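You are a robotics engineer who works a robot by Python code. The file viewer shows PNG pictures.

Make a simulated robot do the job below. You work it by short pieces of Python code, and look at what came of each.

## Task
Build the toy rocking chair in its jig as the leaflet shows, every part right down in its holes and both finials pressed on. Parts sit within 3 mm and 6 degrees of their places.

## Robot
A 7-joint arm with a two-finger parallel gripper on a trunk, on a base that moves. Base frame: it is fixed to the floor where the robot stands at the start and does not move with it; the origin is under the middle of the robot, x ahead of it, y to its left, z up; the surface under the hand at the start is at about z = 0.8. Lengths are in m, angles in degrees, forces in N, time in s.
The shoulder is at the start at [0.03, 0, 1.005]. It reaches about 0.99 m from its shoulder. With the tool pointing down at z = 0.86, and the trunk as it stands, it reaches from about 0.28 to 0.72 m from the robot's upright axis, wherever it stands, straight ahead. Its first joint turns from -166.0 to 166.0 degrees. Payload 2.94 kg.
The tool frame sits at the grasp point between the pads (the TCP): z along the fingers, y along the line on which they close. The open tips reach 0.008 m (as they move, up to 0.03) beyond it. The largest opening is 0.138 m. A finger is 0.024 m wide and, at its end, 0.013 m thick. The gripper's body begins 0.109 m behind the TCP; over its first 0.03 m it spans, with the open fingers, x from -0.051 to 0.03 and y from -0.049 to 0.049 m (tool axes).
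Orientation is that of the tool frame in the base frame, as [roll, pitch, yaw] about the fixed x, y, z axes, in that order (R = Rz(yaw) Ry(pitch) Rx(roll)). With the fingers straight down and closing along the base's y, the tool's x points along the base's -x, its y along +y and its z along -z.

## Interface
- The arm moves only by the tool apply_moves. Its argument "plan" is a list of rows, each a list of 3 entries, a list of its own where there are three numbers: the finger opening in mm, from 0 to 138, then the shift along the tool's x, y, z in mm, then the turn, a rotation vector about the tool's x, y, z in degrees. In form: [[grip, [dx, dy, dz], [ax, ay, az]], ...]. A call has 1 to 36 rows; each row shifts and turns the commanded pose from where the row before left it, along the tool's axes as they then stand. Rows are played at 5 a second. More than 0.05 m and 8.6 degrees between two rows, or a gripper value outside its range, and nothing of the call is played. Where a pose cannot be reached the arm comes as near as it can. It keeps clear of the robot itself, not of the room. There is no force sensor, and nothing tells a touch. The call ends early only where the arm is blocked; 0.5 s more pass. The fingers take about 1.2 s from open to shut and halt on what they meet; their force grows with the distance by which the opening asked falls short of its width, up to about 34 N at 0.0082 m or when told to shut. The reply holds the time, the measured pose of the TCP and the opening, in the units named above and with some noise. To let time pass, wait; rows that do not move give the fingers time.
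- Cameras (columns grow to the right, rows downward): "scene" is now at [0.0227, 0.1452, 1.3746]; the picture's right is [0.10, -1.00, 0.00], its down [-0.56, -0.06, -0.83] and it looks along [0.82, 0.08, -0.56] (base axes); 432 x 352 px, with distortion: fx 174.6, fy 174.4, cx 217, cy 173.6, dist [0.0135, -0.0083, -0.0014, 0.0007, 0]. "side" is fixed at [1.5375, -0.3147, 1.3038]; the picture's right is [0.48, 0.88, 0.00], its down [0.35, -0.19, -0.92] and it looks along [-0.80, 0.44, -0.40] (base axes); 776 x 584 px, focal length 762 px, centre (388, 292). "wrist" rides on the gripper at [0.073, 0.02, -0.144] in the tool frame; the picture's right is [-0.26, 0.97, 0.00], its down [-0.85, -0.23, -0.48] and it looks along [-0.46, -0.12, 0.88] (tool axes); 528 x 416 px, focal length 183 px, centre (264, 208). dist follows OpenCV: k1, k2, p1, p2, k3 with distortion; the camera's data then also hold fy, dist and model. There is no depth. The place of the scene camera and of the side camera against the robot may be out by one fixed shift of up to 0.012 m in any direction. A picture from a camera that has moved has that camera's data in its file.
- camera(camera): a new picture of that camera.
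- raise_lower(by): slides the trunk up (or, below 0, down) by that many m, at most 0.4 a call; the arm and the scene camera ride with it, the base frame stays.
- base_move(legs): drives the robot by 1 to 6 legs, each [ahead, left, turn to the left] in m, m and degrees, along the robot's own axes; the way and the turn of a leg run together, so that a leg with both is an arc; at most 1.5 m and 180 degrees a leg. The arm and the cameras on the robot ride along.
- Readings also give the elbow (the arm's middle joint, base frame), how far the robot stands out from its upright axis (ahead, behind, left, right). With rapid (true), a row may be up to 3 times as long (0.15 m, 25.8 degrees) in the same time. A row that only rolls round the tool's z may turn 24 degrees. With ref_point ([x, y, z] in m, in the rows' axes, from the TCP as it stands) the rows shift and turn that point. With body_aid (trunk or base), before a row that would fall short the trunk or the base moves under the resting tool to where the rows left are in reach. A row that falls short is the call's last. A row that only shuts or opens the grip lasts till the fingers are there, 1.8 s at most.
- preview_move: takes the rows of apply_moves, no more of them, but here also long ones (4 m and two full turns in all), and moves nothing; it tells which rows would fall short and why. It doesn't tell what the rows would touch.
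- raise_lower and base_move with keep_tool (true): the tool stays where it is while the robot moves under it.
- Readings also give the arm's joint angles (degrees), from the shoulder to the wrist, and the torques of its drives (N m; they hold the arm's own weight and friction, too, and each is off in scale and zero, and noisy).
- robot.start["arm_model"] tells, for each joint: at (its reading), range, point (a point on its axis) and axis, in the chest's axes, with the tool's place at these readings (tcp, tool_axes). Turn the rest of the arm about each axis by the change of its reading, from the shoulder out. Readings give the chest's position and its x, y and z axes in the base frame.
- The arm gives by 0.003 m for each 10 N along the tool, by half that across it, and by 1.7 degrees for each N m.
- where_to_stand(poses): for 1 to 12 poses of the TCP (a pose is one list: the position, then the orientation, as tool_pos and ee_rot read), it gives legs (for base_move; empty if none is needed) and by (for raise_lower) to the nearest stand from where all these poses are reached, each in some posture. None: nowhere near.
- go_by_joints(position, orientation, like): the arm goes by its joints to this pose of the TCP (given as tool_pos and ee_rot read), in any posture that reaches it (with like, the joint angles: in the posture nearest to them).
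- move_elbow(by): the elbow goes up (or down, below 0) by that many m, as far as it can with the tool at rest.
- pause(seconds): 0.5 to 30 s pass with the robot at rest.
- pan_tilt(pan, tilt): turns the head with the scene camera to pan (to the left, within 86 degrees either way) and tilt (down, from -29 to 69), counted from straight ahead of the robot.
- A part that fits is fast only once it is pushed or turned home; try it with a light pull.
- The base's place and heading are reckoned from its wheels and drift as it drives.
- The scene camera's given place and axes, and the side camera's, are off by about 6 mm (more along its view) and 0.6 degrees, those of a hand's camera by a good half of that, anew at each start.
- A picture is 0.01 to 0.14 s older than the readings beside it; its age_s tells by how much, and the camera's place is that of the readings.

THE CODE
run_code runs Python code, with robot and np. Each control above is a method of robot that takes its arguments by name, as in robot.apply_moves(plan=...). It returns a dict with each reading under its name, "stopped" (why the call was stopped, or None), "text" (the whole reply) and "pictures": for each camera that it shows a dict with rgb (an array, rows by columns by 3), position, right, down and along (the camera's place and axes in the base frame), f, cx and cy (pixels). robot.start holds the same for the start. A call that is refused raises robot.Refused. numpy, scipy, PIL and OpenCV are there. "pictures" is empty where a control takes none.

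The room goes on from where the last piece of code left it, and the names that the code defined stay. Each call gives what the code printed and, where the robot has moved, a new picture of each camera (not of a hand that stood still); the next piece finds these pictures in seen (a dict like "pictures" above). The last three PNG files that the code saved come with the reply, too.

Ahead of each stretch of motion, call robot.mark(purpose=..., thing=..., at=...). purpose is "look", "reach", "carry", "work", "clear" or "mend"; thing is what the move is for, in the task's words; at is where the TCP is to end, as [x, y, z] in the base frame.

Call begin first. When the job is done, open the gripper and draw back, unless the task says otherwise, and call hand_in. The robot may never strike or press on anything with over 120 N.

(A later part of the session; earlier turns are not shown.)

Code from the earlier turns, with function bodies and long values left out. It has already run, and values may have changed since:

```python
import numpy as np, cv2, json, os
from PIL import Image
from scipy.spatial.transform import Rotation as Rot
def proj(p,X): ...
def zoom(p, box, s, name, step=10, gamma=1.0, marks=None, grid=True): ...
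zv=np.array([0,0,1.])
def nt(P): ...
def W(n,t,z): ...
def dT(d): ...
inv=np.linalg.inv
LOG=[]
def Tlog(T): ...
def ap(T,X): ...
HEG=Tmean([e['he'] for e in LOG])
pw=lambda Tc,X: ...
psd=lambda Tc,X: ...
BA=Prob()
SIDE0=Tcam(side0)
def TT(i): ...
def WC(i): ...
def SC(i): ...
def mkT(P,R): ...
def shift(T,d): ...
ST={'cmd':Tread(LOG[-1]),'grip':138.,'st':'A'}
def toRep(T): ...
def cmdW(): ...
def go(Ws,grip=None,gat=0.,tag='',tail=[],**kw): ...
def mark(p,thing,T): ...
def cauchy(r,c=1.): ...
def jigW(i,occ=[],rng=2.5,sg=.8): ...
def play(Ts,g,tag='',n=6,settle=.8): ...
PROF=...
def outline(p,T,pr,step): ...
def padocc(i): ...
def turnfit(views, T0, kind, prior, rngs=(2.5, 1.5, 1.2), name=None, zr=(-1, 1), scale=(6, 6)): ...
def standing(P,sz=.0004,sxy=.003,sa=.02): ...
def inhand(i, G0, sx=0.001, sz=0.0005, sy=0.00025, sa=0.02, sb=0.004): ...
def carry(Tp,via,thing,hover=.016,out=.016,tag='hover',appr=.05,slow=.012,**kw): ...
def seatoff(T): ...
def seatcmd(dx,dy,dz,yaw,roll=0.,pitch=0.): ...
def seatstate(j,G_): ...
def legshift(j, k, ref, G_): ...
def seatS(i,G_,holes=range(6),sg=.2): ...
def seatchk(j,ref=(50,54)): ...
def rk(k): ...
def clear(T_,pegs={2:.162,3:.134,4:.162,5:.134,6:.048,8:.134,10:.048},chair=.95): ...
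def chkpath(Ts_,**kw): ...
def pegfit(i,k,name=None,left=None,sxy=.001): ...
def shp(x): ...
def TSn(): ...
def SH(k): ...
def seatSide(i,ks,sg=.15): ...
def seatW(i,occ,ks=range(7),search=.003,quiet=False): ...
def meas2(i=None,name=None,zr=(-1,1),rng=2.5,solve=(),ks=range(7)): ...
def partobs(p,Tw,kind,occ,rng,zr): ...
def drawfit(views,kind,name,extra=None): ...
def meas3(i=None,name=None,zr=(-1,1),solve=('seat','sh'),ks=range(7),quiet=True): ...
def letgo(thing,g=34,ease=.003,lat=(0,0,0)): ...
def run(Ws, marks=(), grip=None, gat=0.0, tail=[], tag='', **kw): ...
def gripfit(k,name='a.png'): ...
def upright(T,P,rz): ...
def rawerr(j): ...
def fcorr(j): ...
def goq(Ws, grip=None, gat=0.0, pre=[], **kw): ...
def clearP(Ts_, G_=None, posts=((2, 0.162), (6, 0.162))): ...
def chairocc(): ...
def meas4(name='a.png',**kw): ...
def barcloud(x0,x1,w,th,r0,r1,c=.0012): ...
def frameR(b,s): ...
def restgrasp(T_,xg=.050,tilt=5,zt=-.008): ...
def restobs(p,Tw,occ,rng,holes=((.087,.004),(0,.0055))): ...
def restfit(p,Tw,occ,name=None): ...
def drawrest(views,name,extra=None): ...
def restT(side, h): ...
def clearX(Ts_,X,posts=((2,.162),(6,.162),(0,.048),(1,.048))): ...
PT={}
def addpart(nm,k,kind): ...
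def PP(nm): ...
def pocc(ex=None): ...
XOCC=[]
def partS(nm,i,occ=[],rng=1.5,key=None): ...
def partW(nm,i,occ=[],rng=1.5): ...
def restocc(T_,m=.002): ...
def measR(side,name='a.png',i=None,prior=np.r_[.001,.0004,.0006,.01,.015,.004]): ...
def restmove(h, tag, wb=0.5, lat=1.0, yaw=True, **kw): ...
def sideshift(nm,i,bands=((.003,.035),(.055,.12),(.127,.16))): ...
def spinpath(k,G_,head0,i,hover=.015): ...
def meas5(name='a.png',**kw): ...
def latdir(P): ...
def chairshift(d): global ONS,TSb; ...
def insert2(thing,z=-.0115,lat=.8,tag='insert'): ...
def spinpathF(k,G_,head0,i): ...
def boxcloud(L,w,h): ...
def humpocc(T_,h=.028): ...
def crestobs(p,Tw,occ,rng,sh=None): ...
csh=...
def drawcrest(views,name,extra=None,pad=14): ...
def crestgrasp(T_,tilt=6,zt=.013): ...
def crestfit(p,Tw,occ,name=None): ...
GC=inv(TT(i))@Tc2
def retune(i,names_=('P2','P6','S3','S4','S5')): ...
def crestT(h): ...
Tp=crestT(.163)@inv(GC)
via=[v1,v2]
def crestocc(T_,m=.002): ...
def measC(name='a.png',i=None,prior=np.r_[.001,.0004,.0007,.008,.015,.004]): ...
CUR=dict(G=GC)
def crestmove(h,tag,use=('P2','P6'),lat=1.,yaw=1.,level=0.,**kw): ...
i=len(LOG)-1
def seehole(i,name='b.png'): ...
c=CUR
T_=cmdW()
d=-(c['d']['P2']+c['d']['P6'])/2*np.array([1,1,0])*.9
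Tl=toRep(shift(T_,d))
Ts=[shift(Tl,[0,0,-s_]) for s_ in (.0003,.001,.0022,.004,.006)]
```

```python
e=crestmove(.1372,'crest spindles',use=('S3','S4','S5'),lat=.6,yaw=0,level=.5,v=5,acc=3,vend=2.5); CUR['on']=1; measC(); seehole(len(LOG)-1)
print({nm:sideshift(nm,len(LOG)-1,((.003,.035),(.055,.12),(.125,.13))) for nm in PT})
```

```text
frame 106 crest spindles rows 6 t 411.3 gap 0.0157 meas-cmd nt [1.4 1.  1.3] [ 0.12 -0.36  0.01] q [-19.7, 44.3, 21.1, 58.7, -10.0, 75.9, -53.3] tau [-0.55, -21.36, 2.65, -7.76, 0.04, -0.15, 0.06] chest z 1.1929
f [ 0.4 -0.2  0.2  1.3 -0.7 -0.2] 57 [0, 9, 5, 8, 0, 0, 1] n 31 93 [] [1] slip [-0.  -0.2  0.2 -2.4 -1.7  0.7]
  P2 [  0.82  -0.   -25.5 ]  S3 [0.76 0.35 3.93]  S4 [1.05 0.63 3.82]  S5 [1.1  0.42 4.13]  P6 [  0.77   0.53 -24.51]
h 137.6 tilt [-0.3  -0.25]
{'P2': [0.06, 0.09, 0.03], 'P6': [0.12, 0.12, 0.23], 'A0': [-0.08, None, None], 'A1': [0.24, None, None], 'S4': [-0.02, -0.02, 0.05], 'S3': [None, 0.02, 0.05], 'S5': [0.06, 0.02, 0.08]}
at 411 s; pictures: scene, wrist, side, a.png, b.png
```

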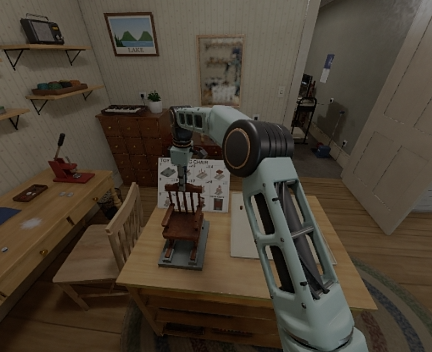

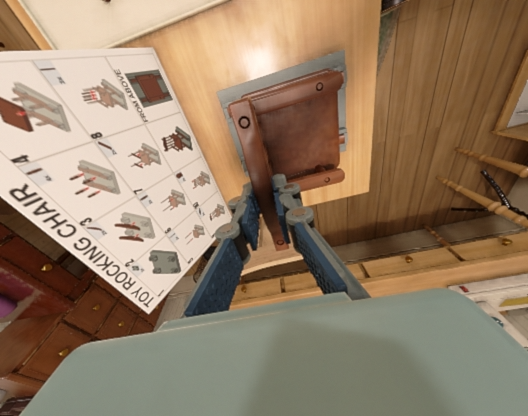

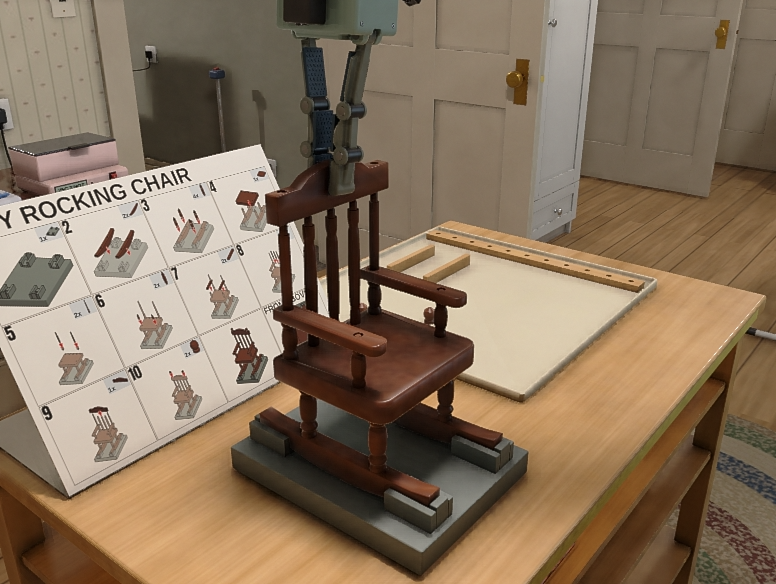

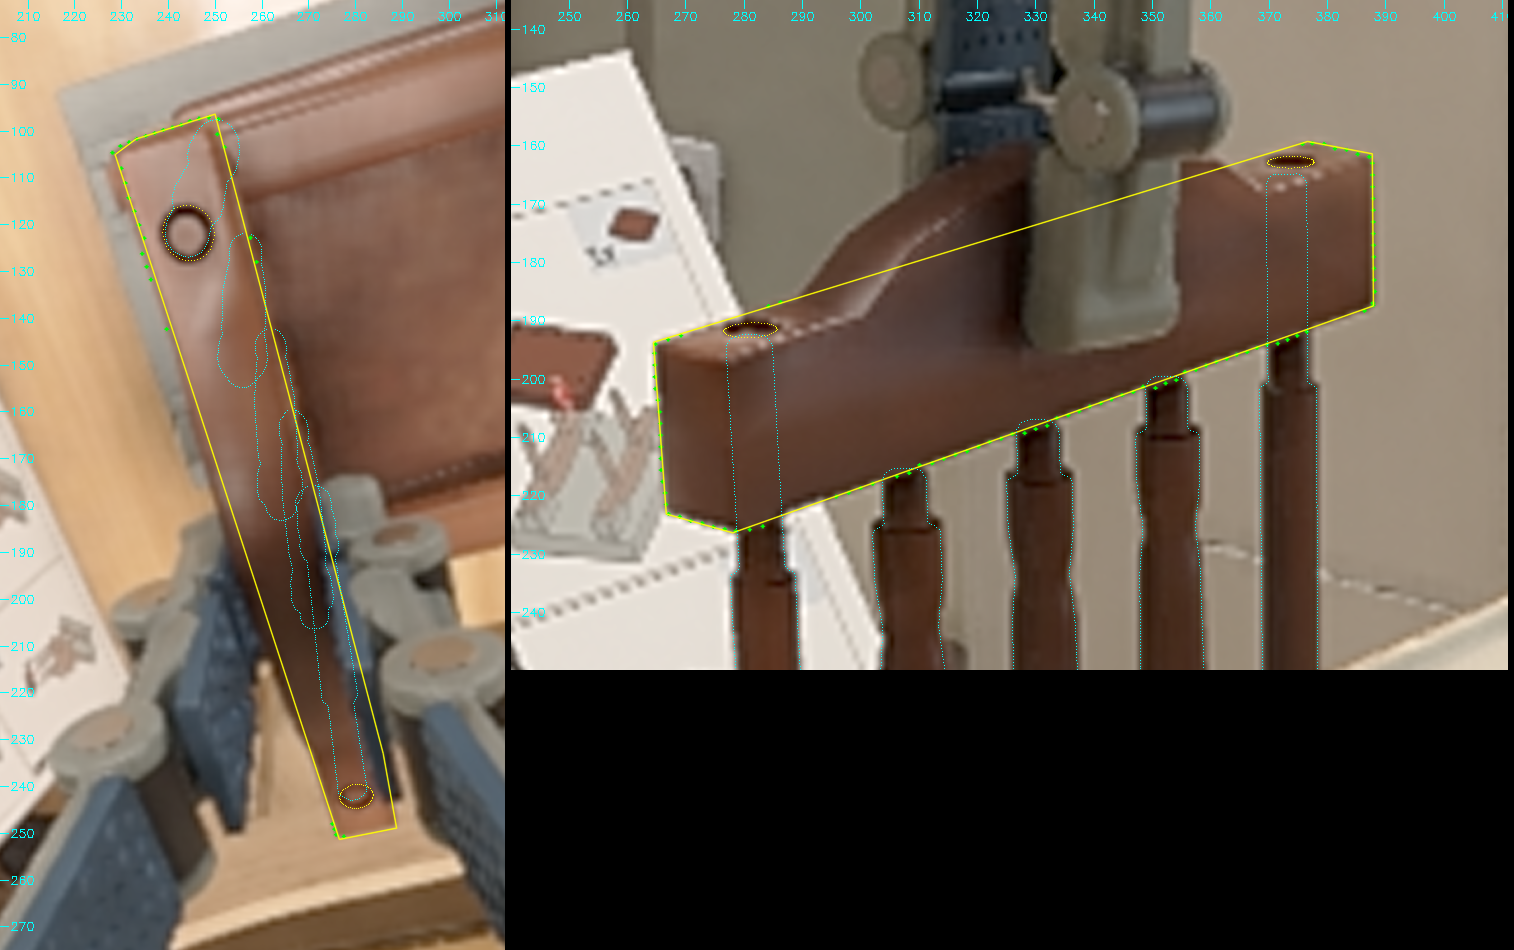

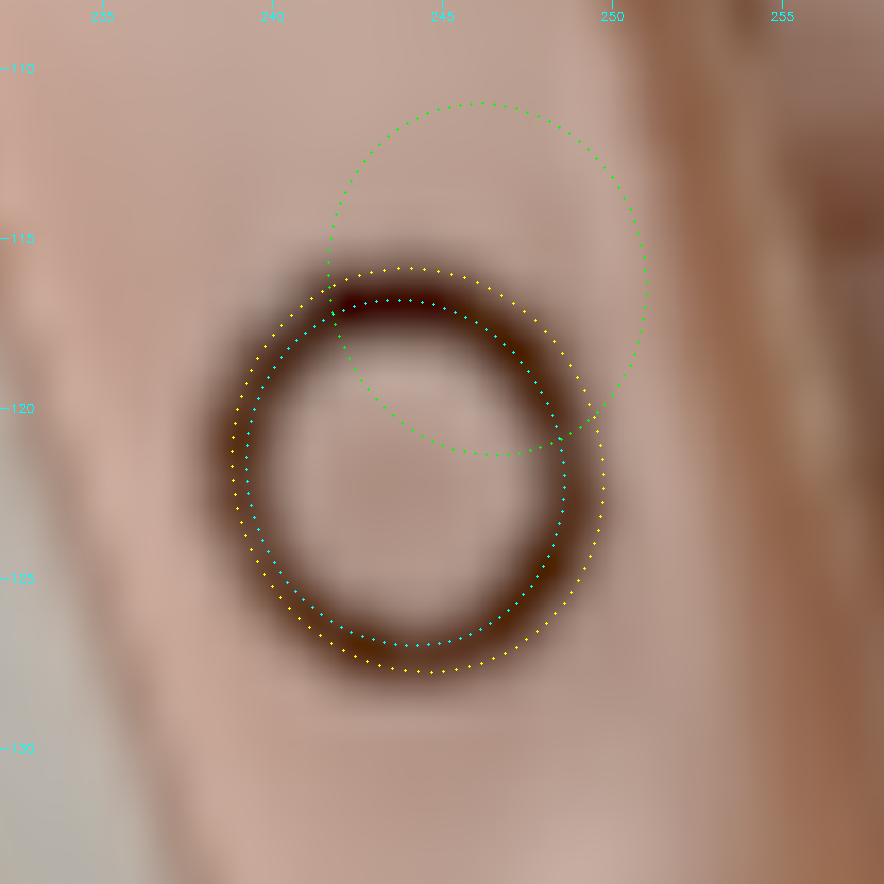

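```python
import inspect
tau0=ST['r']['joint torques'][1]; e0=rawerr(len(LOG)-1)
mark('work','crest rail',shift(cmdW(),[0,0,-.014]))
r=crestmove(.130,'crest on spindles',use=('S3','S4','S5'),lat=.8,yaw=0)
print('tau',tau0,ST['r']['joint torques'],'err',np.round(e0,4),np.round(rawerr(len(LOG)-1),4))
```

```text
frame 107 crest on spindles rows 4 t 413.2 gap 0.0157 meas-cmd nt [1.1 0.4 1.5] [ 0.12 -0.3   0.02] q [-19.8, 44.8, 21.0, 59.1, -10.2, 75.1, -53.3] tau [-0.29, -20.7, 2.41, -8.03, 0.11, -0.18, 0.05] chest z 1.1929
tau -21.36 [-0.29, -20.7, 2.41, -8.03, 0.11, -0.18, 0.05] err [0.0008 0.0015 0.0013] [0.0008 0.0008 0.0015]
at 413 s; pictures: scene, wrist, side
```

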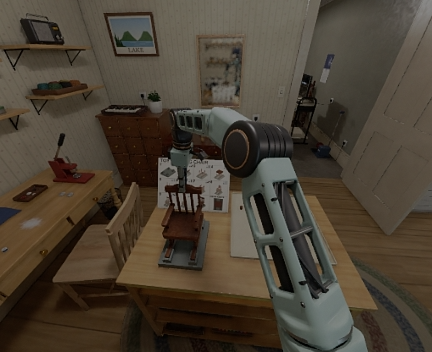

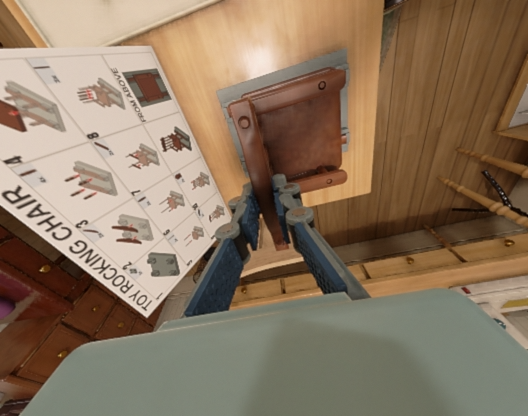

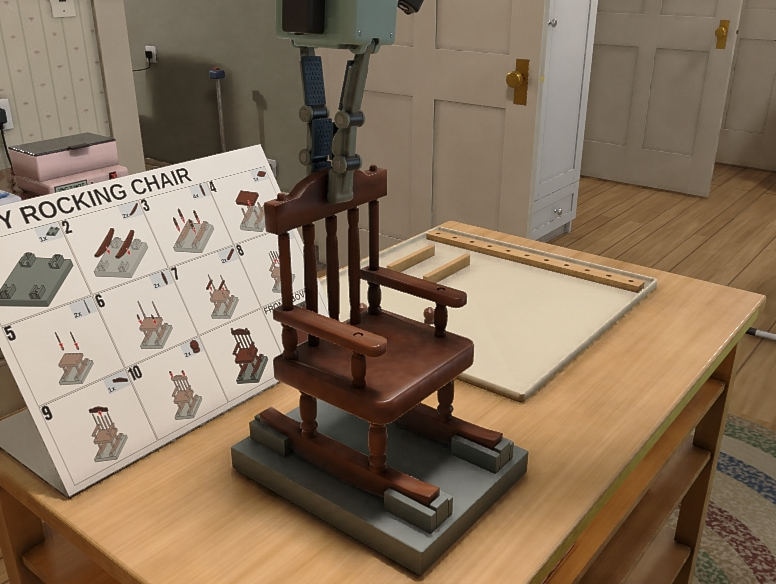

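```python
measC('a.png')
zoom(SC(len(LOG)-1),(250,140,410,290),7,'b.png',gamma=.7)
```

```text
f [-0.1 -0.1  0.4  0.8 -0.1 -0.3] 68 [0, 9, 6, 7, 0, 0, 0] n 19 72 [] [] slip [ 0.2 -0.3  0.1 -1.7  1.8  0.6]
  P2 [ -0.    -1.22 -32.98]  S3 [-0.07 -0.87 -3.64]  S4 [ 0.22 -0.59 -3.85]  S5 [ 0.26 -0.8  -3.63]  P6 [ -0.07  -0.69 -32.36]
h 129.9 tilt [-0.22 -0.08]
at 413 s; pictures: a.png, b.png
```

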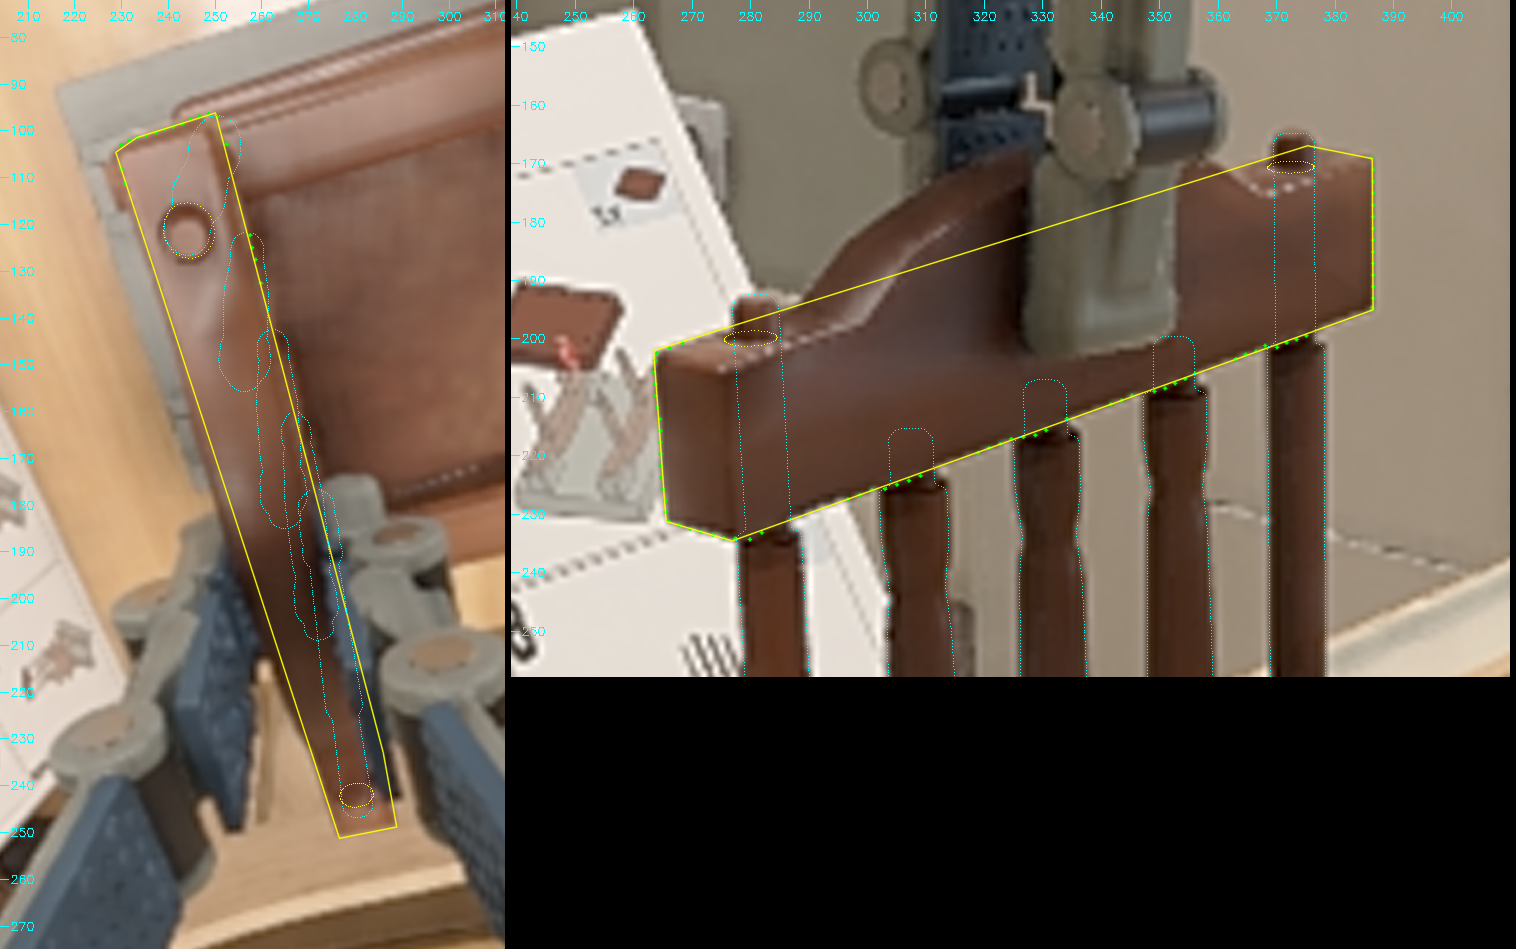

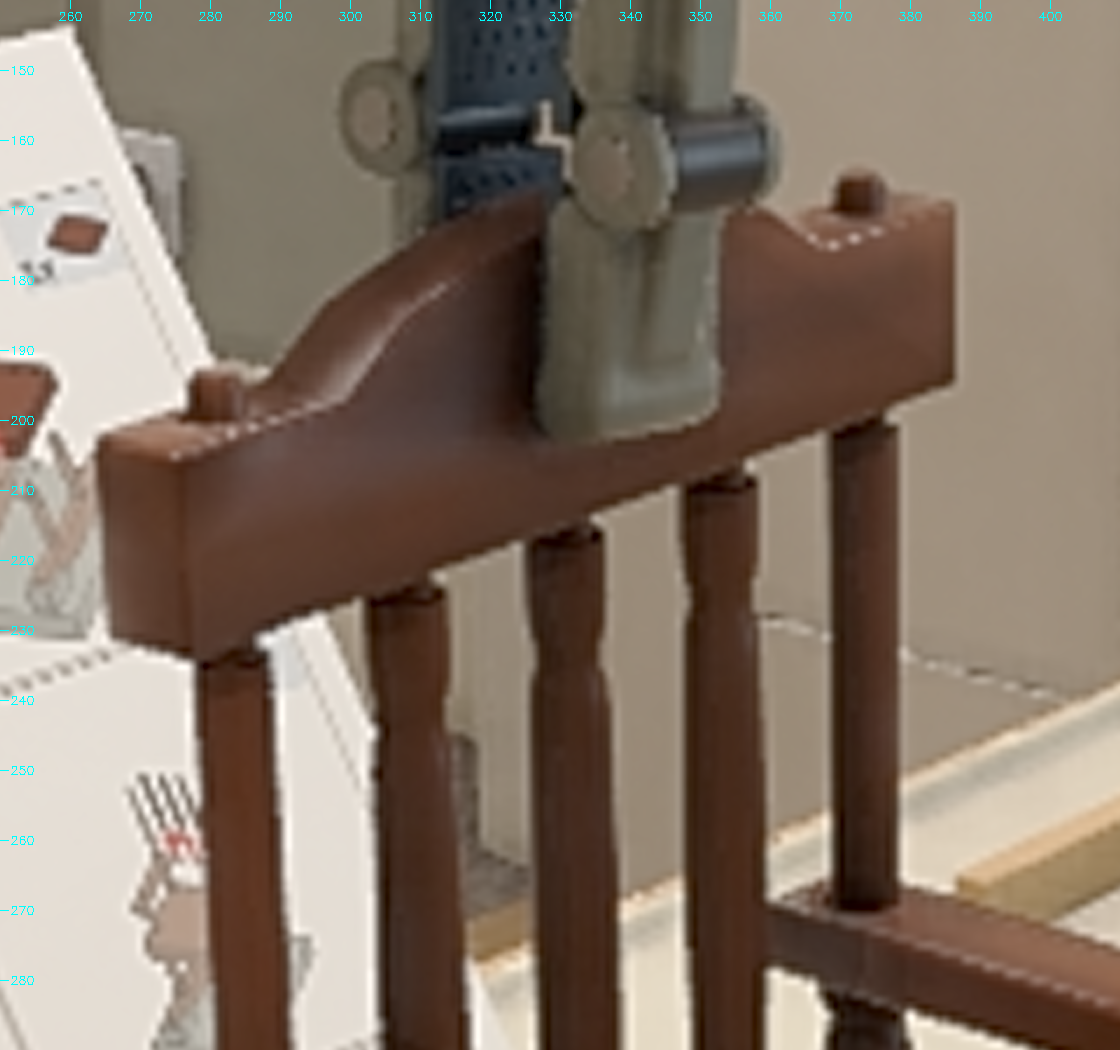

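```python
r=crestmove(.1215,'crest home',use=('S3','S4','S5'),lat=.5,yaw=0)
print('err',np.round(rawerr(len(LOG)-1),4))
```

```text
frame 108 crest home rows 4 t 415.1 gap 0.0157 meas-cmd nt [1.6 0.9 4.4] [-0.08 -0.13 -0.06] q [-19.6, 44.8, 21.0, 60.0, -10.1, 74.0, -53.3] tau [-0.37, -16.6, 1.65, -4.84, -0.08, 0.05, 0.08] chest z 1.1939
err [0.001  0.0015 0.0044]
at 415 s; pictures: scene, wrist, side
```

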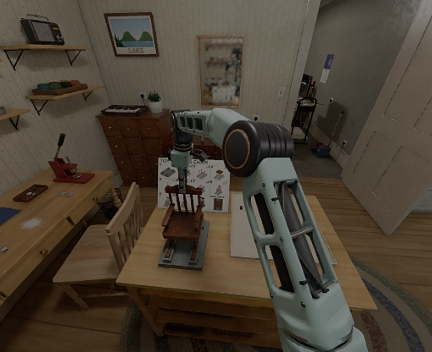

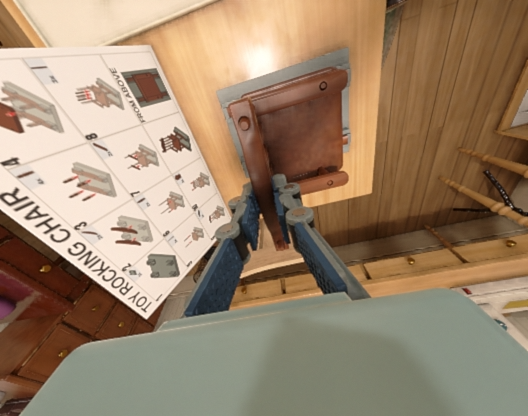

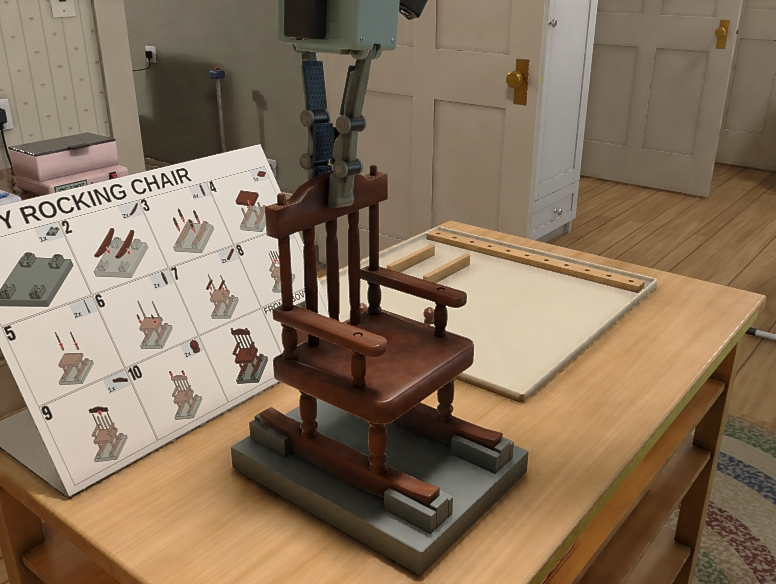

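```python
measC(None)
zoom(SC(len(LOG)-1),(250,140,410,290),7,'b.png',gamma=.7)
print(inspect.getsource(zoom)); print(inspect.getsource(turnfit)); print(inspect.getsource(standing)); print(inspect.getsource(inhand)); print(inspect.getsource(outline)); print({k:(np.round(v[0]*1000,1).tolist(),np.round(v[1]*1000,1).tolist()) for k,v in PROF.items() if k in ('post',)}); print(PROF.keys())
```

```text
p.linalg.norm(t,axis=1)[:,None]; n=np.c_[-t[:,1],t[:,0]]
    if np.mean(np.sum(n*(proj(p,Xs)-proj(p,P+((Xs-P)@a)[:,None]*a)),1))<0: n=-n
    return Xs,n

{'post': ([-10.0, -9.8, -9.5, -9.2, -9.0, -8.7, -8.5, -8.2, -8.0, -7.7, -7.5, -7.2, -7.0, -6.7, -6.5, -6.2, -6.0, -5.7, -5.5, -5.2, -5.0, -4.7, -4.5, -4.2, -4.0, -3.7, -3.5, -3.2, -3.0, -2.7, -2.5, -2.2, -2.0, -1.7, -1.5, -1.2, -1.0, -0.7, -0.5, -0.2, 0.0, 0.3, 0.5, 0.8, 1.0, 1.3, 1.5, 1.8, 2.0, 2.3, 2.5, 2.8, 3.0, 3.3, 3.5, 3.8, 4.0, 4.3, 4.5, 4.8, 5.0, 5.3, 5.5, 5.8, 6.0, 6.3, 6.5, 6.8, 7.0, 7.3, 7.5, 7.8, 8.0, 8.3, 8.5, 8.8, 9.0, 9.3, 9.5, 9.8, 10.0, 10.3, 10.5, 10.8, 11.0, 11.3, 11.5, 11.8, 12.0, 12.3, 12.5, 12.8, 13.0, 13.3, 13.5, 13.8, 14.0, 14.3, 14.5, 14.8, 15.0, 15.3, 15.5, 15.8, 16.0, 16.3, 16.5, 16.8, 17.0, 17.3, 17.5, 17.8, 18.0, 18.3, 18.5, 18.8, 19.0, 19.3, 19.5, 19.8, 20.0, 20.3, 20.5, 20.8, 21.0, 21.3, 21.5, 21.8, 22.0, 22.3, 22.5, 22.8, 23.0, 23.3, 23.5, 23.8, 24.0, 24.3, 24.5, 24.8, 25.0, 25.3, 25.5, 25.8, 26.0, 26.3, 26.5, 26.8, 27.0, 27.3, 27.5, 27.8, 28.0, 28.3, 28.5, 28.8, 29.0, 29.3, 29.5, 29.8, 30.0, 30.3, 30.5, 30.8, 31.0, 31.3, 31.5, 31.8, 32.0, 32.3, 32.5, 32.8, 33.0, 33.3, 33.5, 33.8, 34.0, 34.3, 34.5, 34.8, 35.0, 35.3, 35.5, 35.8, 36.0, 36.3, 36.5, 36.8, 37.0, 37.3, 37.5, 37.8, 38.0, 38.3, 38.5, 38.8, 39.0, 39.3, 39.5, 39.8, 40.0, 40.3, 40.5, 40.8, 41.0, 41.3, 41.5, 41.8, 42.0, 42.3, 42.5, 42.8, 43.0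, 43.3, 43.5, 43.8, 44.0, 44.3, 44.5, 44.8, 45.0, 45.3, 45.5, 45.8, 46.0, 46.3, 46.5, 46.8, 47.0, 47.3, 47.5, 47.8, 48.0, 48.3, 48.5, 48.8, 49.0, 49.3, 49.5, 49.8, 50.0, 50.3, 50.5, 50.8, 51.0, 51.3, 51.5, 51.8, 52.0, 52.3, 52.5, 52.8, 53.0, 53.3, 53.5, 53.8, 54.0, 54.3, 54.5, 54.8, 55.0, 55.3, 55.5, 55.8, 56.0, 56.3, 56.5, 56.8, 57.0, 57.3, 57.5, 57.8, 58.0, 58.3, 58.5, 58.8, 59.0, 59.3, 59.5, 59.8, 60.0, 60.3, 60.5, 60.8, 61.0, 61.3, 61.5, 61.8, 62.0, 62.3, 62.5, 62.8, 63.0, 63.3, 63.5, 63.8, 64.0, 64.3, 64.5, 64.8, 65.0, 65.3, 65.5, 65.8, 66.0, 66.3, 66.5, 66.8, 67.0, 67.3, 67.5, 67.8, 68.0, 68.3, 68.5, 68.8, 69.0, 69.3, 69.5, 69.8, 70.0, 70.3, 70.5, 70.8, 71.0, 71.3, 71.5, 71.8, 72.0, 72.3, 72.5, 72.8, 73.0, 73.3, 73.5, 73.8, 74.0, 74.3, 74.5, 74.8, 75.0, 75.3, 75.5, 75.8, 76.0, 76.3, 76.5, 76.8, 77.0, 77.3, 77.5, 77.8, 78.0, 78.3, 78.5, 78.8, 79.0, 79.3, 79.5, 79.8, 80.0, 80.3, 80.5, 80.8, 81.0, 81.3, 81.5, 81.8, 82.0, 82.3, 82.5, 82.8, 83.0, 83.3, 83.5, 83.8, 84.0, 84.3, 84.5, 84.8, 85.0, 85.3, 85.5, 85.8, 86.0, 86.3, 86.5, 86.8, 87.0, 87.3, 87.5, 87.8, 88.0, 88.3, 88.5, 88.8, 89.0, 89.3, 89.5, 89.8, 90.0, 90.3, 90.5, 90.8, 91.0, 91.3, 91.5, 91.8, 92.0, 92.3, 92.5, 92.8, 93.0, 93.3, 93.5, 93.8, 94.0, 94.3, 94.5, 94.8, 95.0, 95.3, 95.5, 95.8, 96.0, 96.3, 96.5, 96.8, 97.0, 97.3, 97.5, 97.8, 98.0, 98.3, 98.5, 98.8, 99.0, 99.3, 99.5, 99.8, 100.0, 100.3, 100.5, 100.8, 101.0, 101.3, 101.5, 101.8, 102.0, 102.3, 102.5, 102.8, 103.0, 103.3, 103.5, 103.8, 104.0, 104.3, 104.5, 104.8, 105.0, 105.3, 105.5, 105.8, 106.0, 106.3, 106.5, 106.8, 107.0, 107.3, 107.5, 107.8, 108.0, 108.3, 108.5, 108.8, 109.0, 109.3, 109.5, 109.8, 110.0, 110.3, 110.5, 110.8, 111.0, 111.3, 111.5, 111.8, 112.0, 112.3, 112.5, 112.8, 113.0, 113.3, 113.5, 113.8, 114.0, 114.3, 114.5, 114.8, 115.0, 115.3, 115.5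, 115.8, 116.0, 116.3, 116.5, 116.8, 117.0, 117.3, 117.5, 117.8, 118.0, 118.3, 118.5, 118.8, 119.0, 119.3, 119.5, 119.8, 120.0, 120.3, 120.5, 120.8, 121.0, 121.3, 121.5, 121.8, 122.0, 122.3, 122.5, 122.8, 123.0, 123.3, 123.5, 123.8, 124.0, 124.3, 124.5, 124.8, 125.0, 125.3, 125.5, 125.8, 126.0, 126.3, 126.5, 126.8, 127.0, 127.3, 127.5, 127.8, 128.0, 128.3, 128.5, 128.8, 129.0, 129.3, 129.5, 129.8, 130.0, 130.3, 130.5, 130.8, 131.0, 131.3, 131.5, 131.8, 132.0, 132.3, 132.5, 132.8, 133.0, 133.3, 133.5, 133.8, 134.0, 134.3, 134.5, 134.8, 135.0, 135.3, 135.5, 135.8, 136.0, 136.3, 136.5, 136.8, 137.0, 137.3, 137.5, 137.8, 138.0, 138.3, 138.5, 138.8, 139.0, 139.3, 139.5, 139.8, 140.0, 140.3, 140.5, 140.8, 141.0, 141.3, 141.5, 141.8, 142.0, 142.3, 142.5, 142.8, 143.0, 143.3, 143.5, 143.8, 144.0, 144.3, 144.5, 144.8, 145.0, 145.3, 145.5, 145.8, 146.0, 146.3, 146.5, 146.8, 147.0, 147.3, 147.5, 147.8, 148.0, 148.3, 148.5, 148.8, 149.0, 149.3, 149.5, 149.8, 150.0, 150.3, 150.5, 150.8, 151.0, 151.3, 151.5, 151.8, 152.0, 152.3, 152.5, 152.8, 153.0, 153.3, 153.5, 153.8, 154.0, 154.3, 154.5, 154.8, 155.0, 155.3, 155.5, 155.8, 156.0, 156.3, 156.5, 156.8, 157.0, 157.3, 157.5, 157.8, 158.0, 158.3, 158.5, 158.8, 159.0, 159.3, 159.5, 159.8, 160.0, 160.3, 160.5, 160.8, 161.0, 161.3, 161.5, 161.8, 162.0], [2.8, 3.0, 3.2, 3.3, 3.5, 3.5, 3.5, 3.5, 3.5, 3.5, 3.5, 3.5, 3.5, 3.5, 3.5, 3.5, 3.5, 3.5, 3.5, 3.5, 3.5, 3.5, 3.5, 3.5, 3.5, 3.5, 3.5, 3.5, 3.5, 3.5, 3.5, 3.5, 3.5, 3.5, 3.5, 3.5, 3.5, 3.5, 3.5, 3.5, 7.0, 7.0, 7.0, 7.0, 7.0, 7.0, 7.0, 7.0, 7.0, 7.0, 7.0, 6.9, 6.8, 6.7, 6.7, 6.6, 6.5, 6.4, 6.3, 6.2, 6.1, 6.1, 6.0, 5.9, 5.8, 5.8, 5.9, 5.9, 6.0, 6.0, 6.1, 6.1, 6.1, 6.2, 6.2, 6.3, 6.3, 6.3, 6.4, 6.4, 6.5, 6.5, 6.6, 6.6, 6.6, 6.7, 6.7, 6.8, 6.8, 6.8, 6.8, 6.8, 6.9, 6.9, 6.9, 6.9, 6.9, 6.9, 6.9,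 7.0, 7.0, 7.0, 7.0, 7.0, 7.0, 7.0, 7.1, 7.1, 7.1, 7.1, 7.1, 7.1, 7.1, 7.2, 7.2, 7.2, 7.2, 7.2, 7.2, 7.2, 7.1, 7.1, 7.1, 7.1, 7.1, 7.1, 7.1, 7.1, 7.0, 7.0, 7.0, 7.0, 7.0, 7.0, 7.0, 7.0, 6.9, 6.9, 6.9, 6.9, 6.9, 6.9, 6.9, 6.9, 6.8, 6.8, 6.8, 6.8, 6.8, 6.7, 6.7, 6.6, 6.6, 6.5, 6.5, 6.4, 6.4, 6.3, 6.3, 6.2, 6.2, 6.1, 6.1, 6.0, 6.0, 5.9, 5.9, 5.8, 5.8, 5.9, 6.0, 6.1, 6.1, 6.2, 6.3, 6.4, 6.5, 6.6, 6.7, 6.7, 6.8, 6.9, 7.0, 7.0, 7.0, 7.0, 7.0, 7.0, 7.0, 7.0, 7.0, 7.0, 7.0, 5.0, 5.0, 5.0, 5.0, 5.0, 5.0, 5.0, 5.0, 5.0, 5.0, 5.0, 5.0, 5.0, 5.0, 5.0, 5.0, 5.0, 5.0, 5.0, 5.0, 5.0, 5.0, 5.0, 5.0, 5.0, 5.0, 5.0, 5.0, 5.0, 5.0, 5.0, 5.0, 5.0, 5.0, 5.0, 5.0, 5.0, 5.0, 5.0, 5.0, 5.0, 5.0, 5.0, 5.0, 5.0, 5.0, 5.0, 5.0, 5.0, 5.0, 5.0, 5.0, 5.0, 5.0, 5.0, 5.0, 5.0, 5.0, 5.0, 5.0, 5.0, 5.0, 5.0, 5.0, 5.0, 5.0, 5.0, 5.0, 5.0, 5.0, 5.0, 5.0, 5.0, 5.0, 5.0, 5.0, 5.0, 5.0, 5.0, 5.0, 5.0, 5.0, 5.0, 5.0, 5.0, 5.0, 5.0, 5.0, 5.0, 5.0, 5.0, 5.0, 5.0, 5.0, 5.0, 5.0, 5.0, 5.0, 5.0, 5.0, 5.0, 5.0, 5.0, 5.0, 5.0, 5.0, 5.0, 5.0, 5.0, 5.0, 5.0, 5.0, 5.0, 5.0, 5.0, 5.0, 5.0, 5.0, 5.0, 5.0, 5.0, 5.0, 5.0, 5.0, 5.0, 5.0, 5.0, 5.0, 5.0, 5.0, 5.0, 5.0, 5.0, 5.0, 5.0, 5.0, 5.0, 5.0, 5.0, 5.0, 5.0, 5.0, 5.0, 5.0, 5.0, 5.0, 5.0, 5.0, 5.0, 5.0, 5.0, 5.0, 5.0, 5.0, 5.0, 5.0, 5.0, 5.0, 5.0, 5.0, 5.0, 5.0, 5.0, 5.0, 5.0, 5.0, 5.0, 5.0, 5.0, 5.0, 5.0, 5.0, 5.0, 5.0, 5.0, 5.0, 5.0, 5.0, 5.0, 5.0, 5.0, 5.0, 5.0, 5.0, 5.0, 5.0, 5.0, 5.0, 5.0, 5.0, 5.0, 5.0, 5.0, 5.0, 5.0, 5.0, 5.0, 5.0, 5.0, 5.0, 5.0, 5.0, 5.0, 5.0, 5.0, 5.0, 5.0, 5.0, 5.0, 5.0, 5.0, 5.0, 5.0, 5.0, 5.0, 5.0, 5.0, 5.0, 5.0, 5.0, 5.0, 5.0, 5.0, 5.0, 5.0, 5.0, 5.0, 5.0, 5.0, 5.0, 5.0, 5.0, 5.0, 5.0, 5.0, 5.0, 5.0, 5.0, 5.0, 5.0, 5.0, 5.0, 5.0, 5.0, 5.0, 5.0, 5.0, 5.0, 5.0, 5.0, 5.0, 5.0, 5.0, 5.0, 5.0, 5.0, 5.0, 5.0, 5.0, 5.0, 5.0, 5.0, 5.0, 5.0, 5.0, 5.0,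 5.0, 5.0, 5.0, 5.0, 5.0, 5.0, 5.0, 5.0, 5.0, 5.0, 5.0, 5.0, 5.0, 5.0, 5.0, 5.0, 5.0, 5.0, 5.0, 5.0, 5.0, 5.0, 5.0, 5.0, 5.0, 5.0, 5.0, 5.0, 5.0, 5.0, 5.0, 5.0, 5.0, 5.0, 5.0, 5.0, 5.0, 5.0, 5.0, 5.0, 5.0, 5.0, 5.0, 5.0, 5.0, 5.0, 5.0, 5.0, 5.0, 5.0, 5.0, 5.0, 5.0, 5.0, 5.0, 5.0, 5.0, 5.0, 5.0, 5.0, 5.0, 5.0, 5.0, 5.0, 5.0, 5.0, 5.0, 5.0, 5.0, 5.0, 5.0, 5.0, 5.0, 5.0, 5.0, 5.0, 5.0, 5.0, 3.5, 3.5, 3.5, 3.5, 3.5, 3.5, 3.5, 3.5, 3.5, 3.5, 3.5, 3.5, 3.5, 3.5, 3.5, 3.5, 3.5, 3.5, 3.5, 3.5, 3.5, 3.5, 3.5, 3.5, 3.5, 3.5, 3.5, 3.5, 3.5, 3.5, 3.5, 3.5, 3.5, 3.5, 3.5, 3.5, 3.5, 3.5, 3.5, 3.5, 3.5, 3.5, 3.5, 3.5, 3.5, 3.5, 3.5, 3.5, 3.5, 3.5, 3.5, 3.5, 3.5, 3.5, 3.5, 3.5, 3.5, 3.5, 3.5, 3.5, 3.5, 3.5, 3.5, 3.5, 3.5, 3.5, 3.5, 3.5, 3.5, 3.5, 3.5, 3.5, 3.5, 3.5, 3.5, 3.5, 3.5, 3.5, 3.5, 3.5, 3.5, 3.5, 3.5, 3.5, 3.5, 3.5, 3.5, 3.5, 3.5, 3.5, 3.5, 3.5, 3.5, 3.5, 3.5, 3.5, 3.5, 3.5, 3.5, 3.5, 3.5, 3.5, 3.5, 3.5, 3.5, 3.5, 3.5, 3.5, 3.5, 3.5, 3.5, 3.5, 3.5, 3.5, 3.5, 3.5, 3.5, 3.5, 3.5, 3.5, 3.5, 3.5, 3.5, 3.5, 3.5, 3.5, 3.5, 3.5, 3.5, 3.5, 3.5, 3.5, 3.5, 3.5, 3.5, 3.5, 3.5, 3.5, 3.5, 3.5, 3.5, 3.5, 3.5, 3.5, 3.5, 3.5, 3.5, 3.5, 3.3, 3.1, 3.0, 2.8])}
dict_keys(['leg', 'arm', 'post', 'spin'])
at 415 s; pictures: b.png
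```

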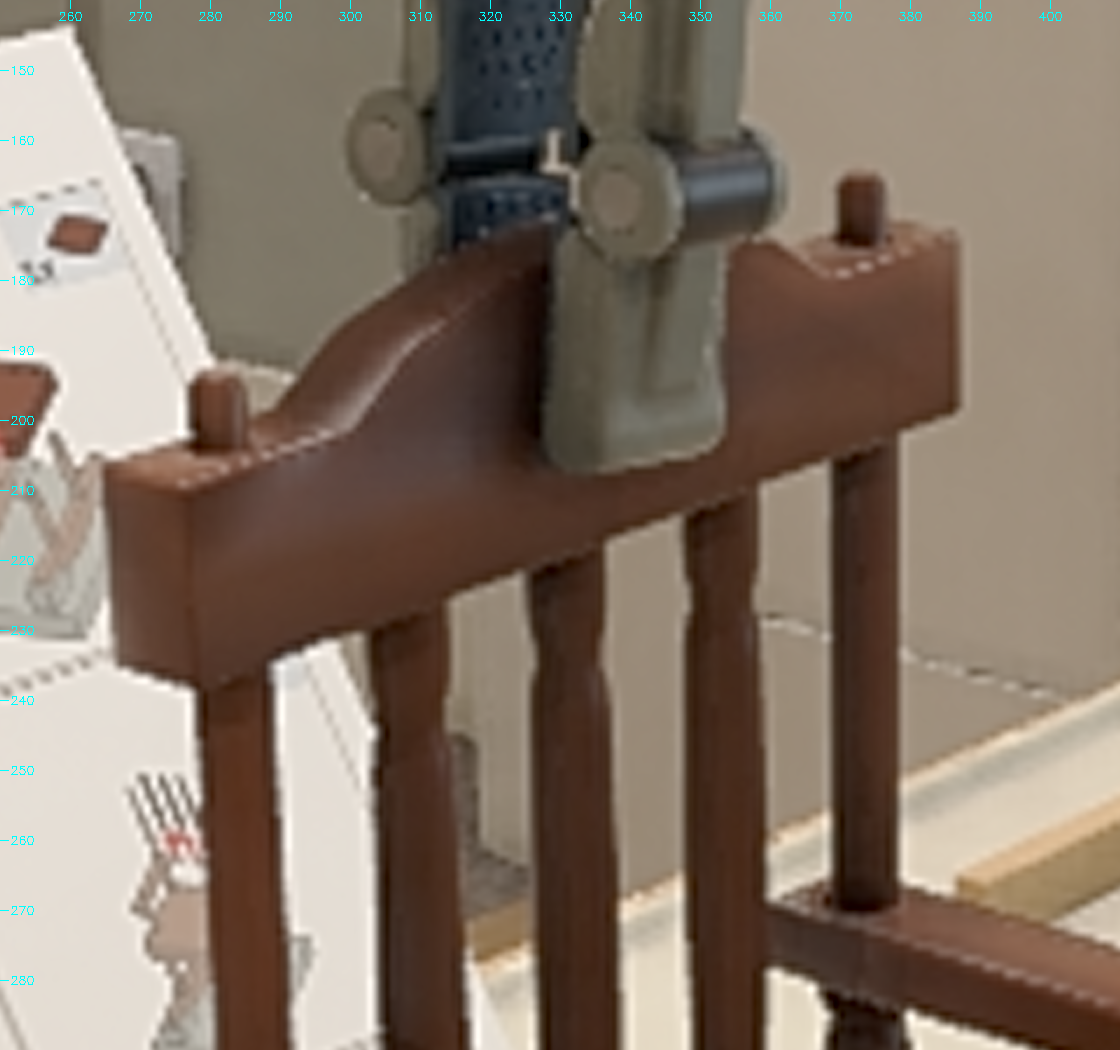

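```python
print('h',CUR['h'],{k:(nt(v)*1000).round(1).tolist() for k,v in CUR['d'].items()})
```

```text
h 0.12557692409908228 {'P2': [-0.1, -0.4, -37.1], 'S3': [-0.1, -0.0, -7.9], 'S4': [0.3, 0.3, -8.2], 'S5': [0.3, 0.0, -8.1], 'P6': [0.1, 0.2, -36.9]}
at 415 s; pictures: none, as the robot has not moved
```

```python
from PIL import Image
FN=[W(.62,-.098,.8057),W(.711,-.045,.8057)]
def crop(p,P,half,s,gamma=.7):
    u=proj(p,P[None])[0]; x0,y0=int(round(u[0]-half)),int(round(u[1]-half)); im=p['rgb']
    if x0<0 or y0<0 or x0+2*half>im.shape[1] or y0+2*half>im.shape[0]: return None
    c=im[y0:y0+2*half,x0:x0+2*half].astype(np.float32)/255
    return (cv2.resize(c,None,fx=s,fy=s,interpolation=cv2.INTER_CUBIC).clip(0,1)**gamma*255).astype(np.uint8)
import cv2
rows_=[]
for k,F in enumerate(FN):
    ds=sorted([(np.linalg.norm(WC(i)['position']-F),i) for i in range(len(LOG)) if 'wrist' in LOG[i].get('pics',LOG[i].get('pictures',{'wrist':1}))])
    print(k,[(i,round(d,3)) for d,i in ds[:14]])
print(LOG[5].keys())
```

```text
Traceback (most recent call last):
  File "code183", line 11, in <module>
    ds=sorted([(np.linalg.norm(WC(i)['position']-F),i) for i in range(len(LOG)) if 'wrist' in LOG[i].get('pics',LOG[i].get('pictures',{'wrist':1}))])
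                               ~~^^^
  File "code16", line 53, in WC
    def WC(i): return mkcam(TT(i)@HE(),LOG[i]['w'])
                            ~~^^^
  File "code16", line 51, in TT
    def TT(i): e=LOG[i]; return dT(BA.v[e['st']])@e['T']@dT(BA.v['f%d'%(i%len(LOG))])
                                        ~^^^^^^
KeyError: 'st'
at 415 s; pictures: none, as the robot has not moved
```

```python
def sWC(i):
    try: return WC(i)
    except Exception: return None
WCS={i:sWC(i) for i in range(len(LOG))}
tiles=[]
for k,F in enumerate(FN):
    ds=sorted([(np.linalg.norm(p['position']-F),i) for i,p in WCS.items() if p is not None and (F-p['position'])@p['along']>0.02]); row=[]
    for d,i in ds:
        c=crop(WCS[i],F+[0,0,.013],20,6)
        if c is None: continue
        c=np.ascontiguousarray(c); cv2.putText(c,'%d %.0f'%(i,d*1000),(3,16),0,.55,(0,255,255),1); row.append(c)
        if len(row)==16: break
    tiles+= [np.hstack(row[:8]),np.hstack(row[8:16])]
Image.fromarray(np.vstack(tiles)).save('a.png')
i=20; zoom(SC(i),(330,270,470,350),10,'b.png',gamma=.8)
zoom(SC(108),(140,325,240,430),10,'c.png',gamma=.9)
```

```text
at 415 s; pictures: a.png, b.png, c.png
```

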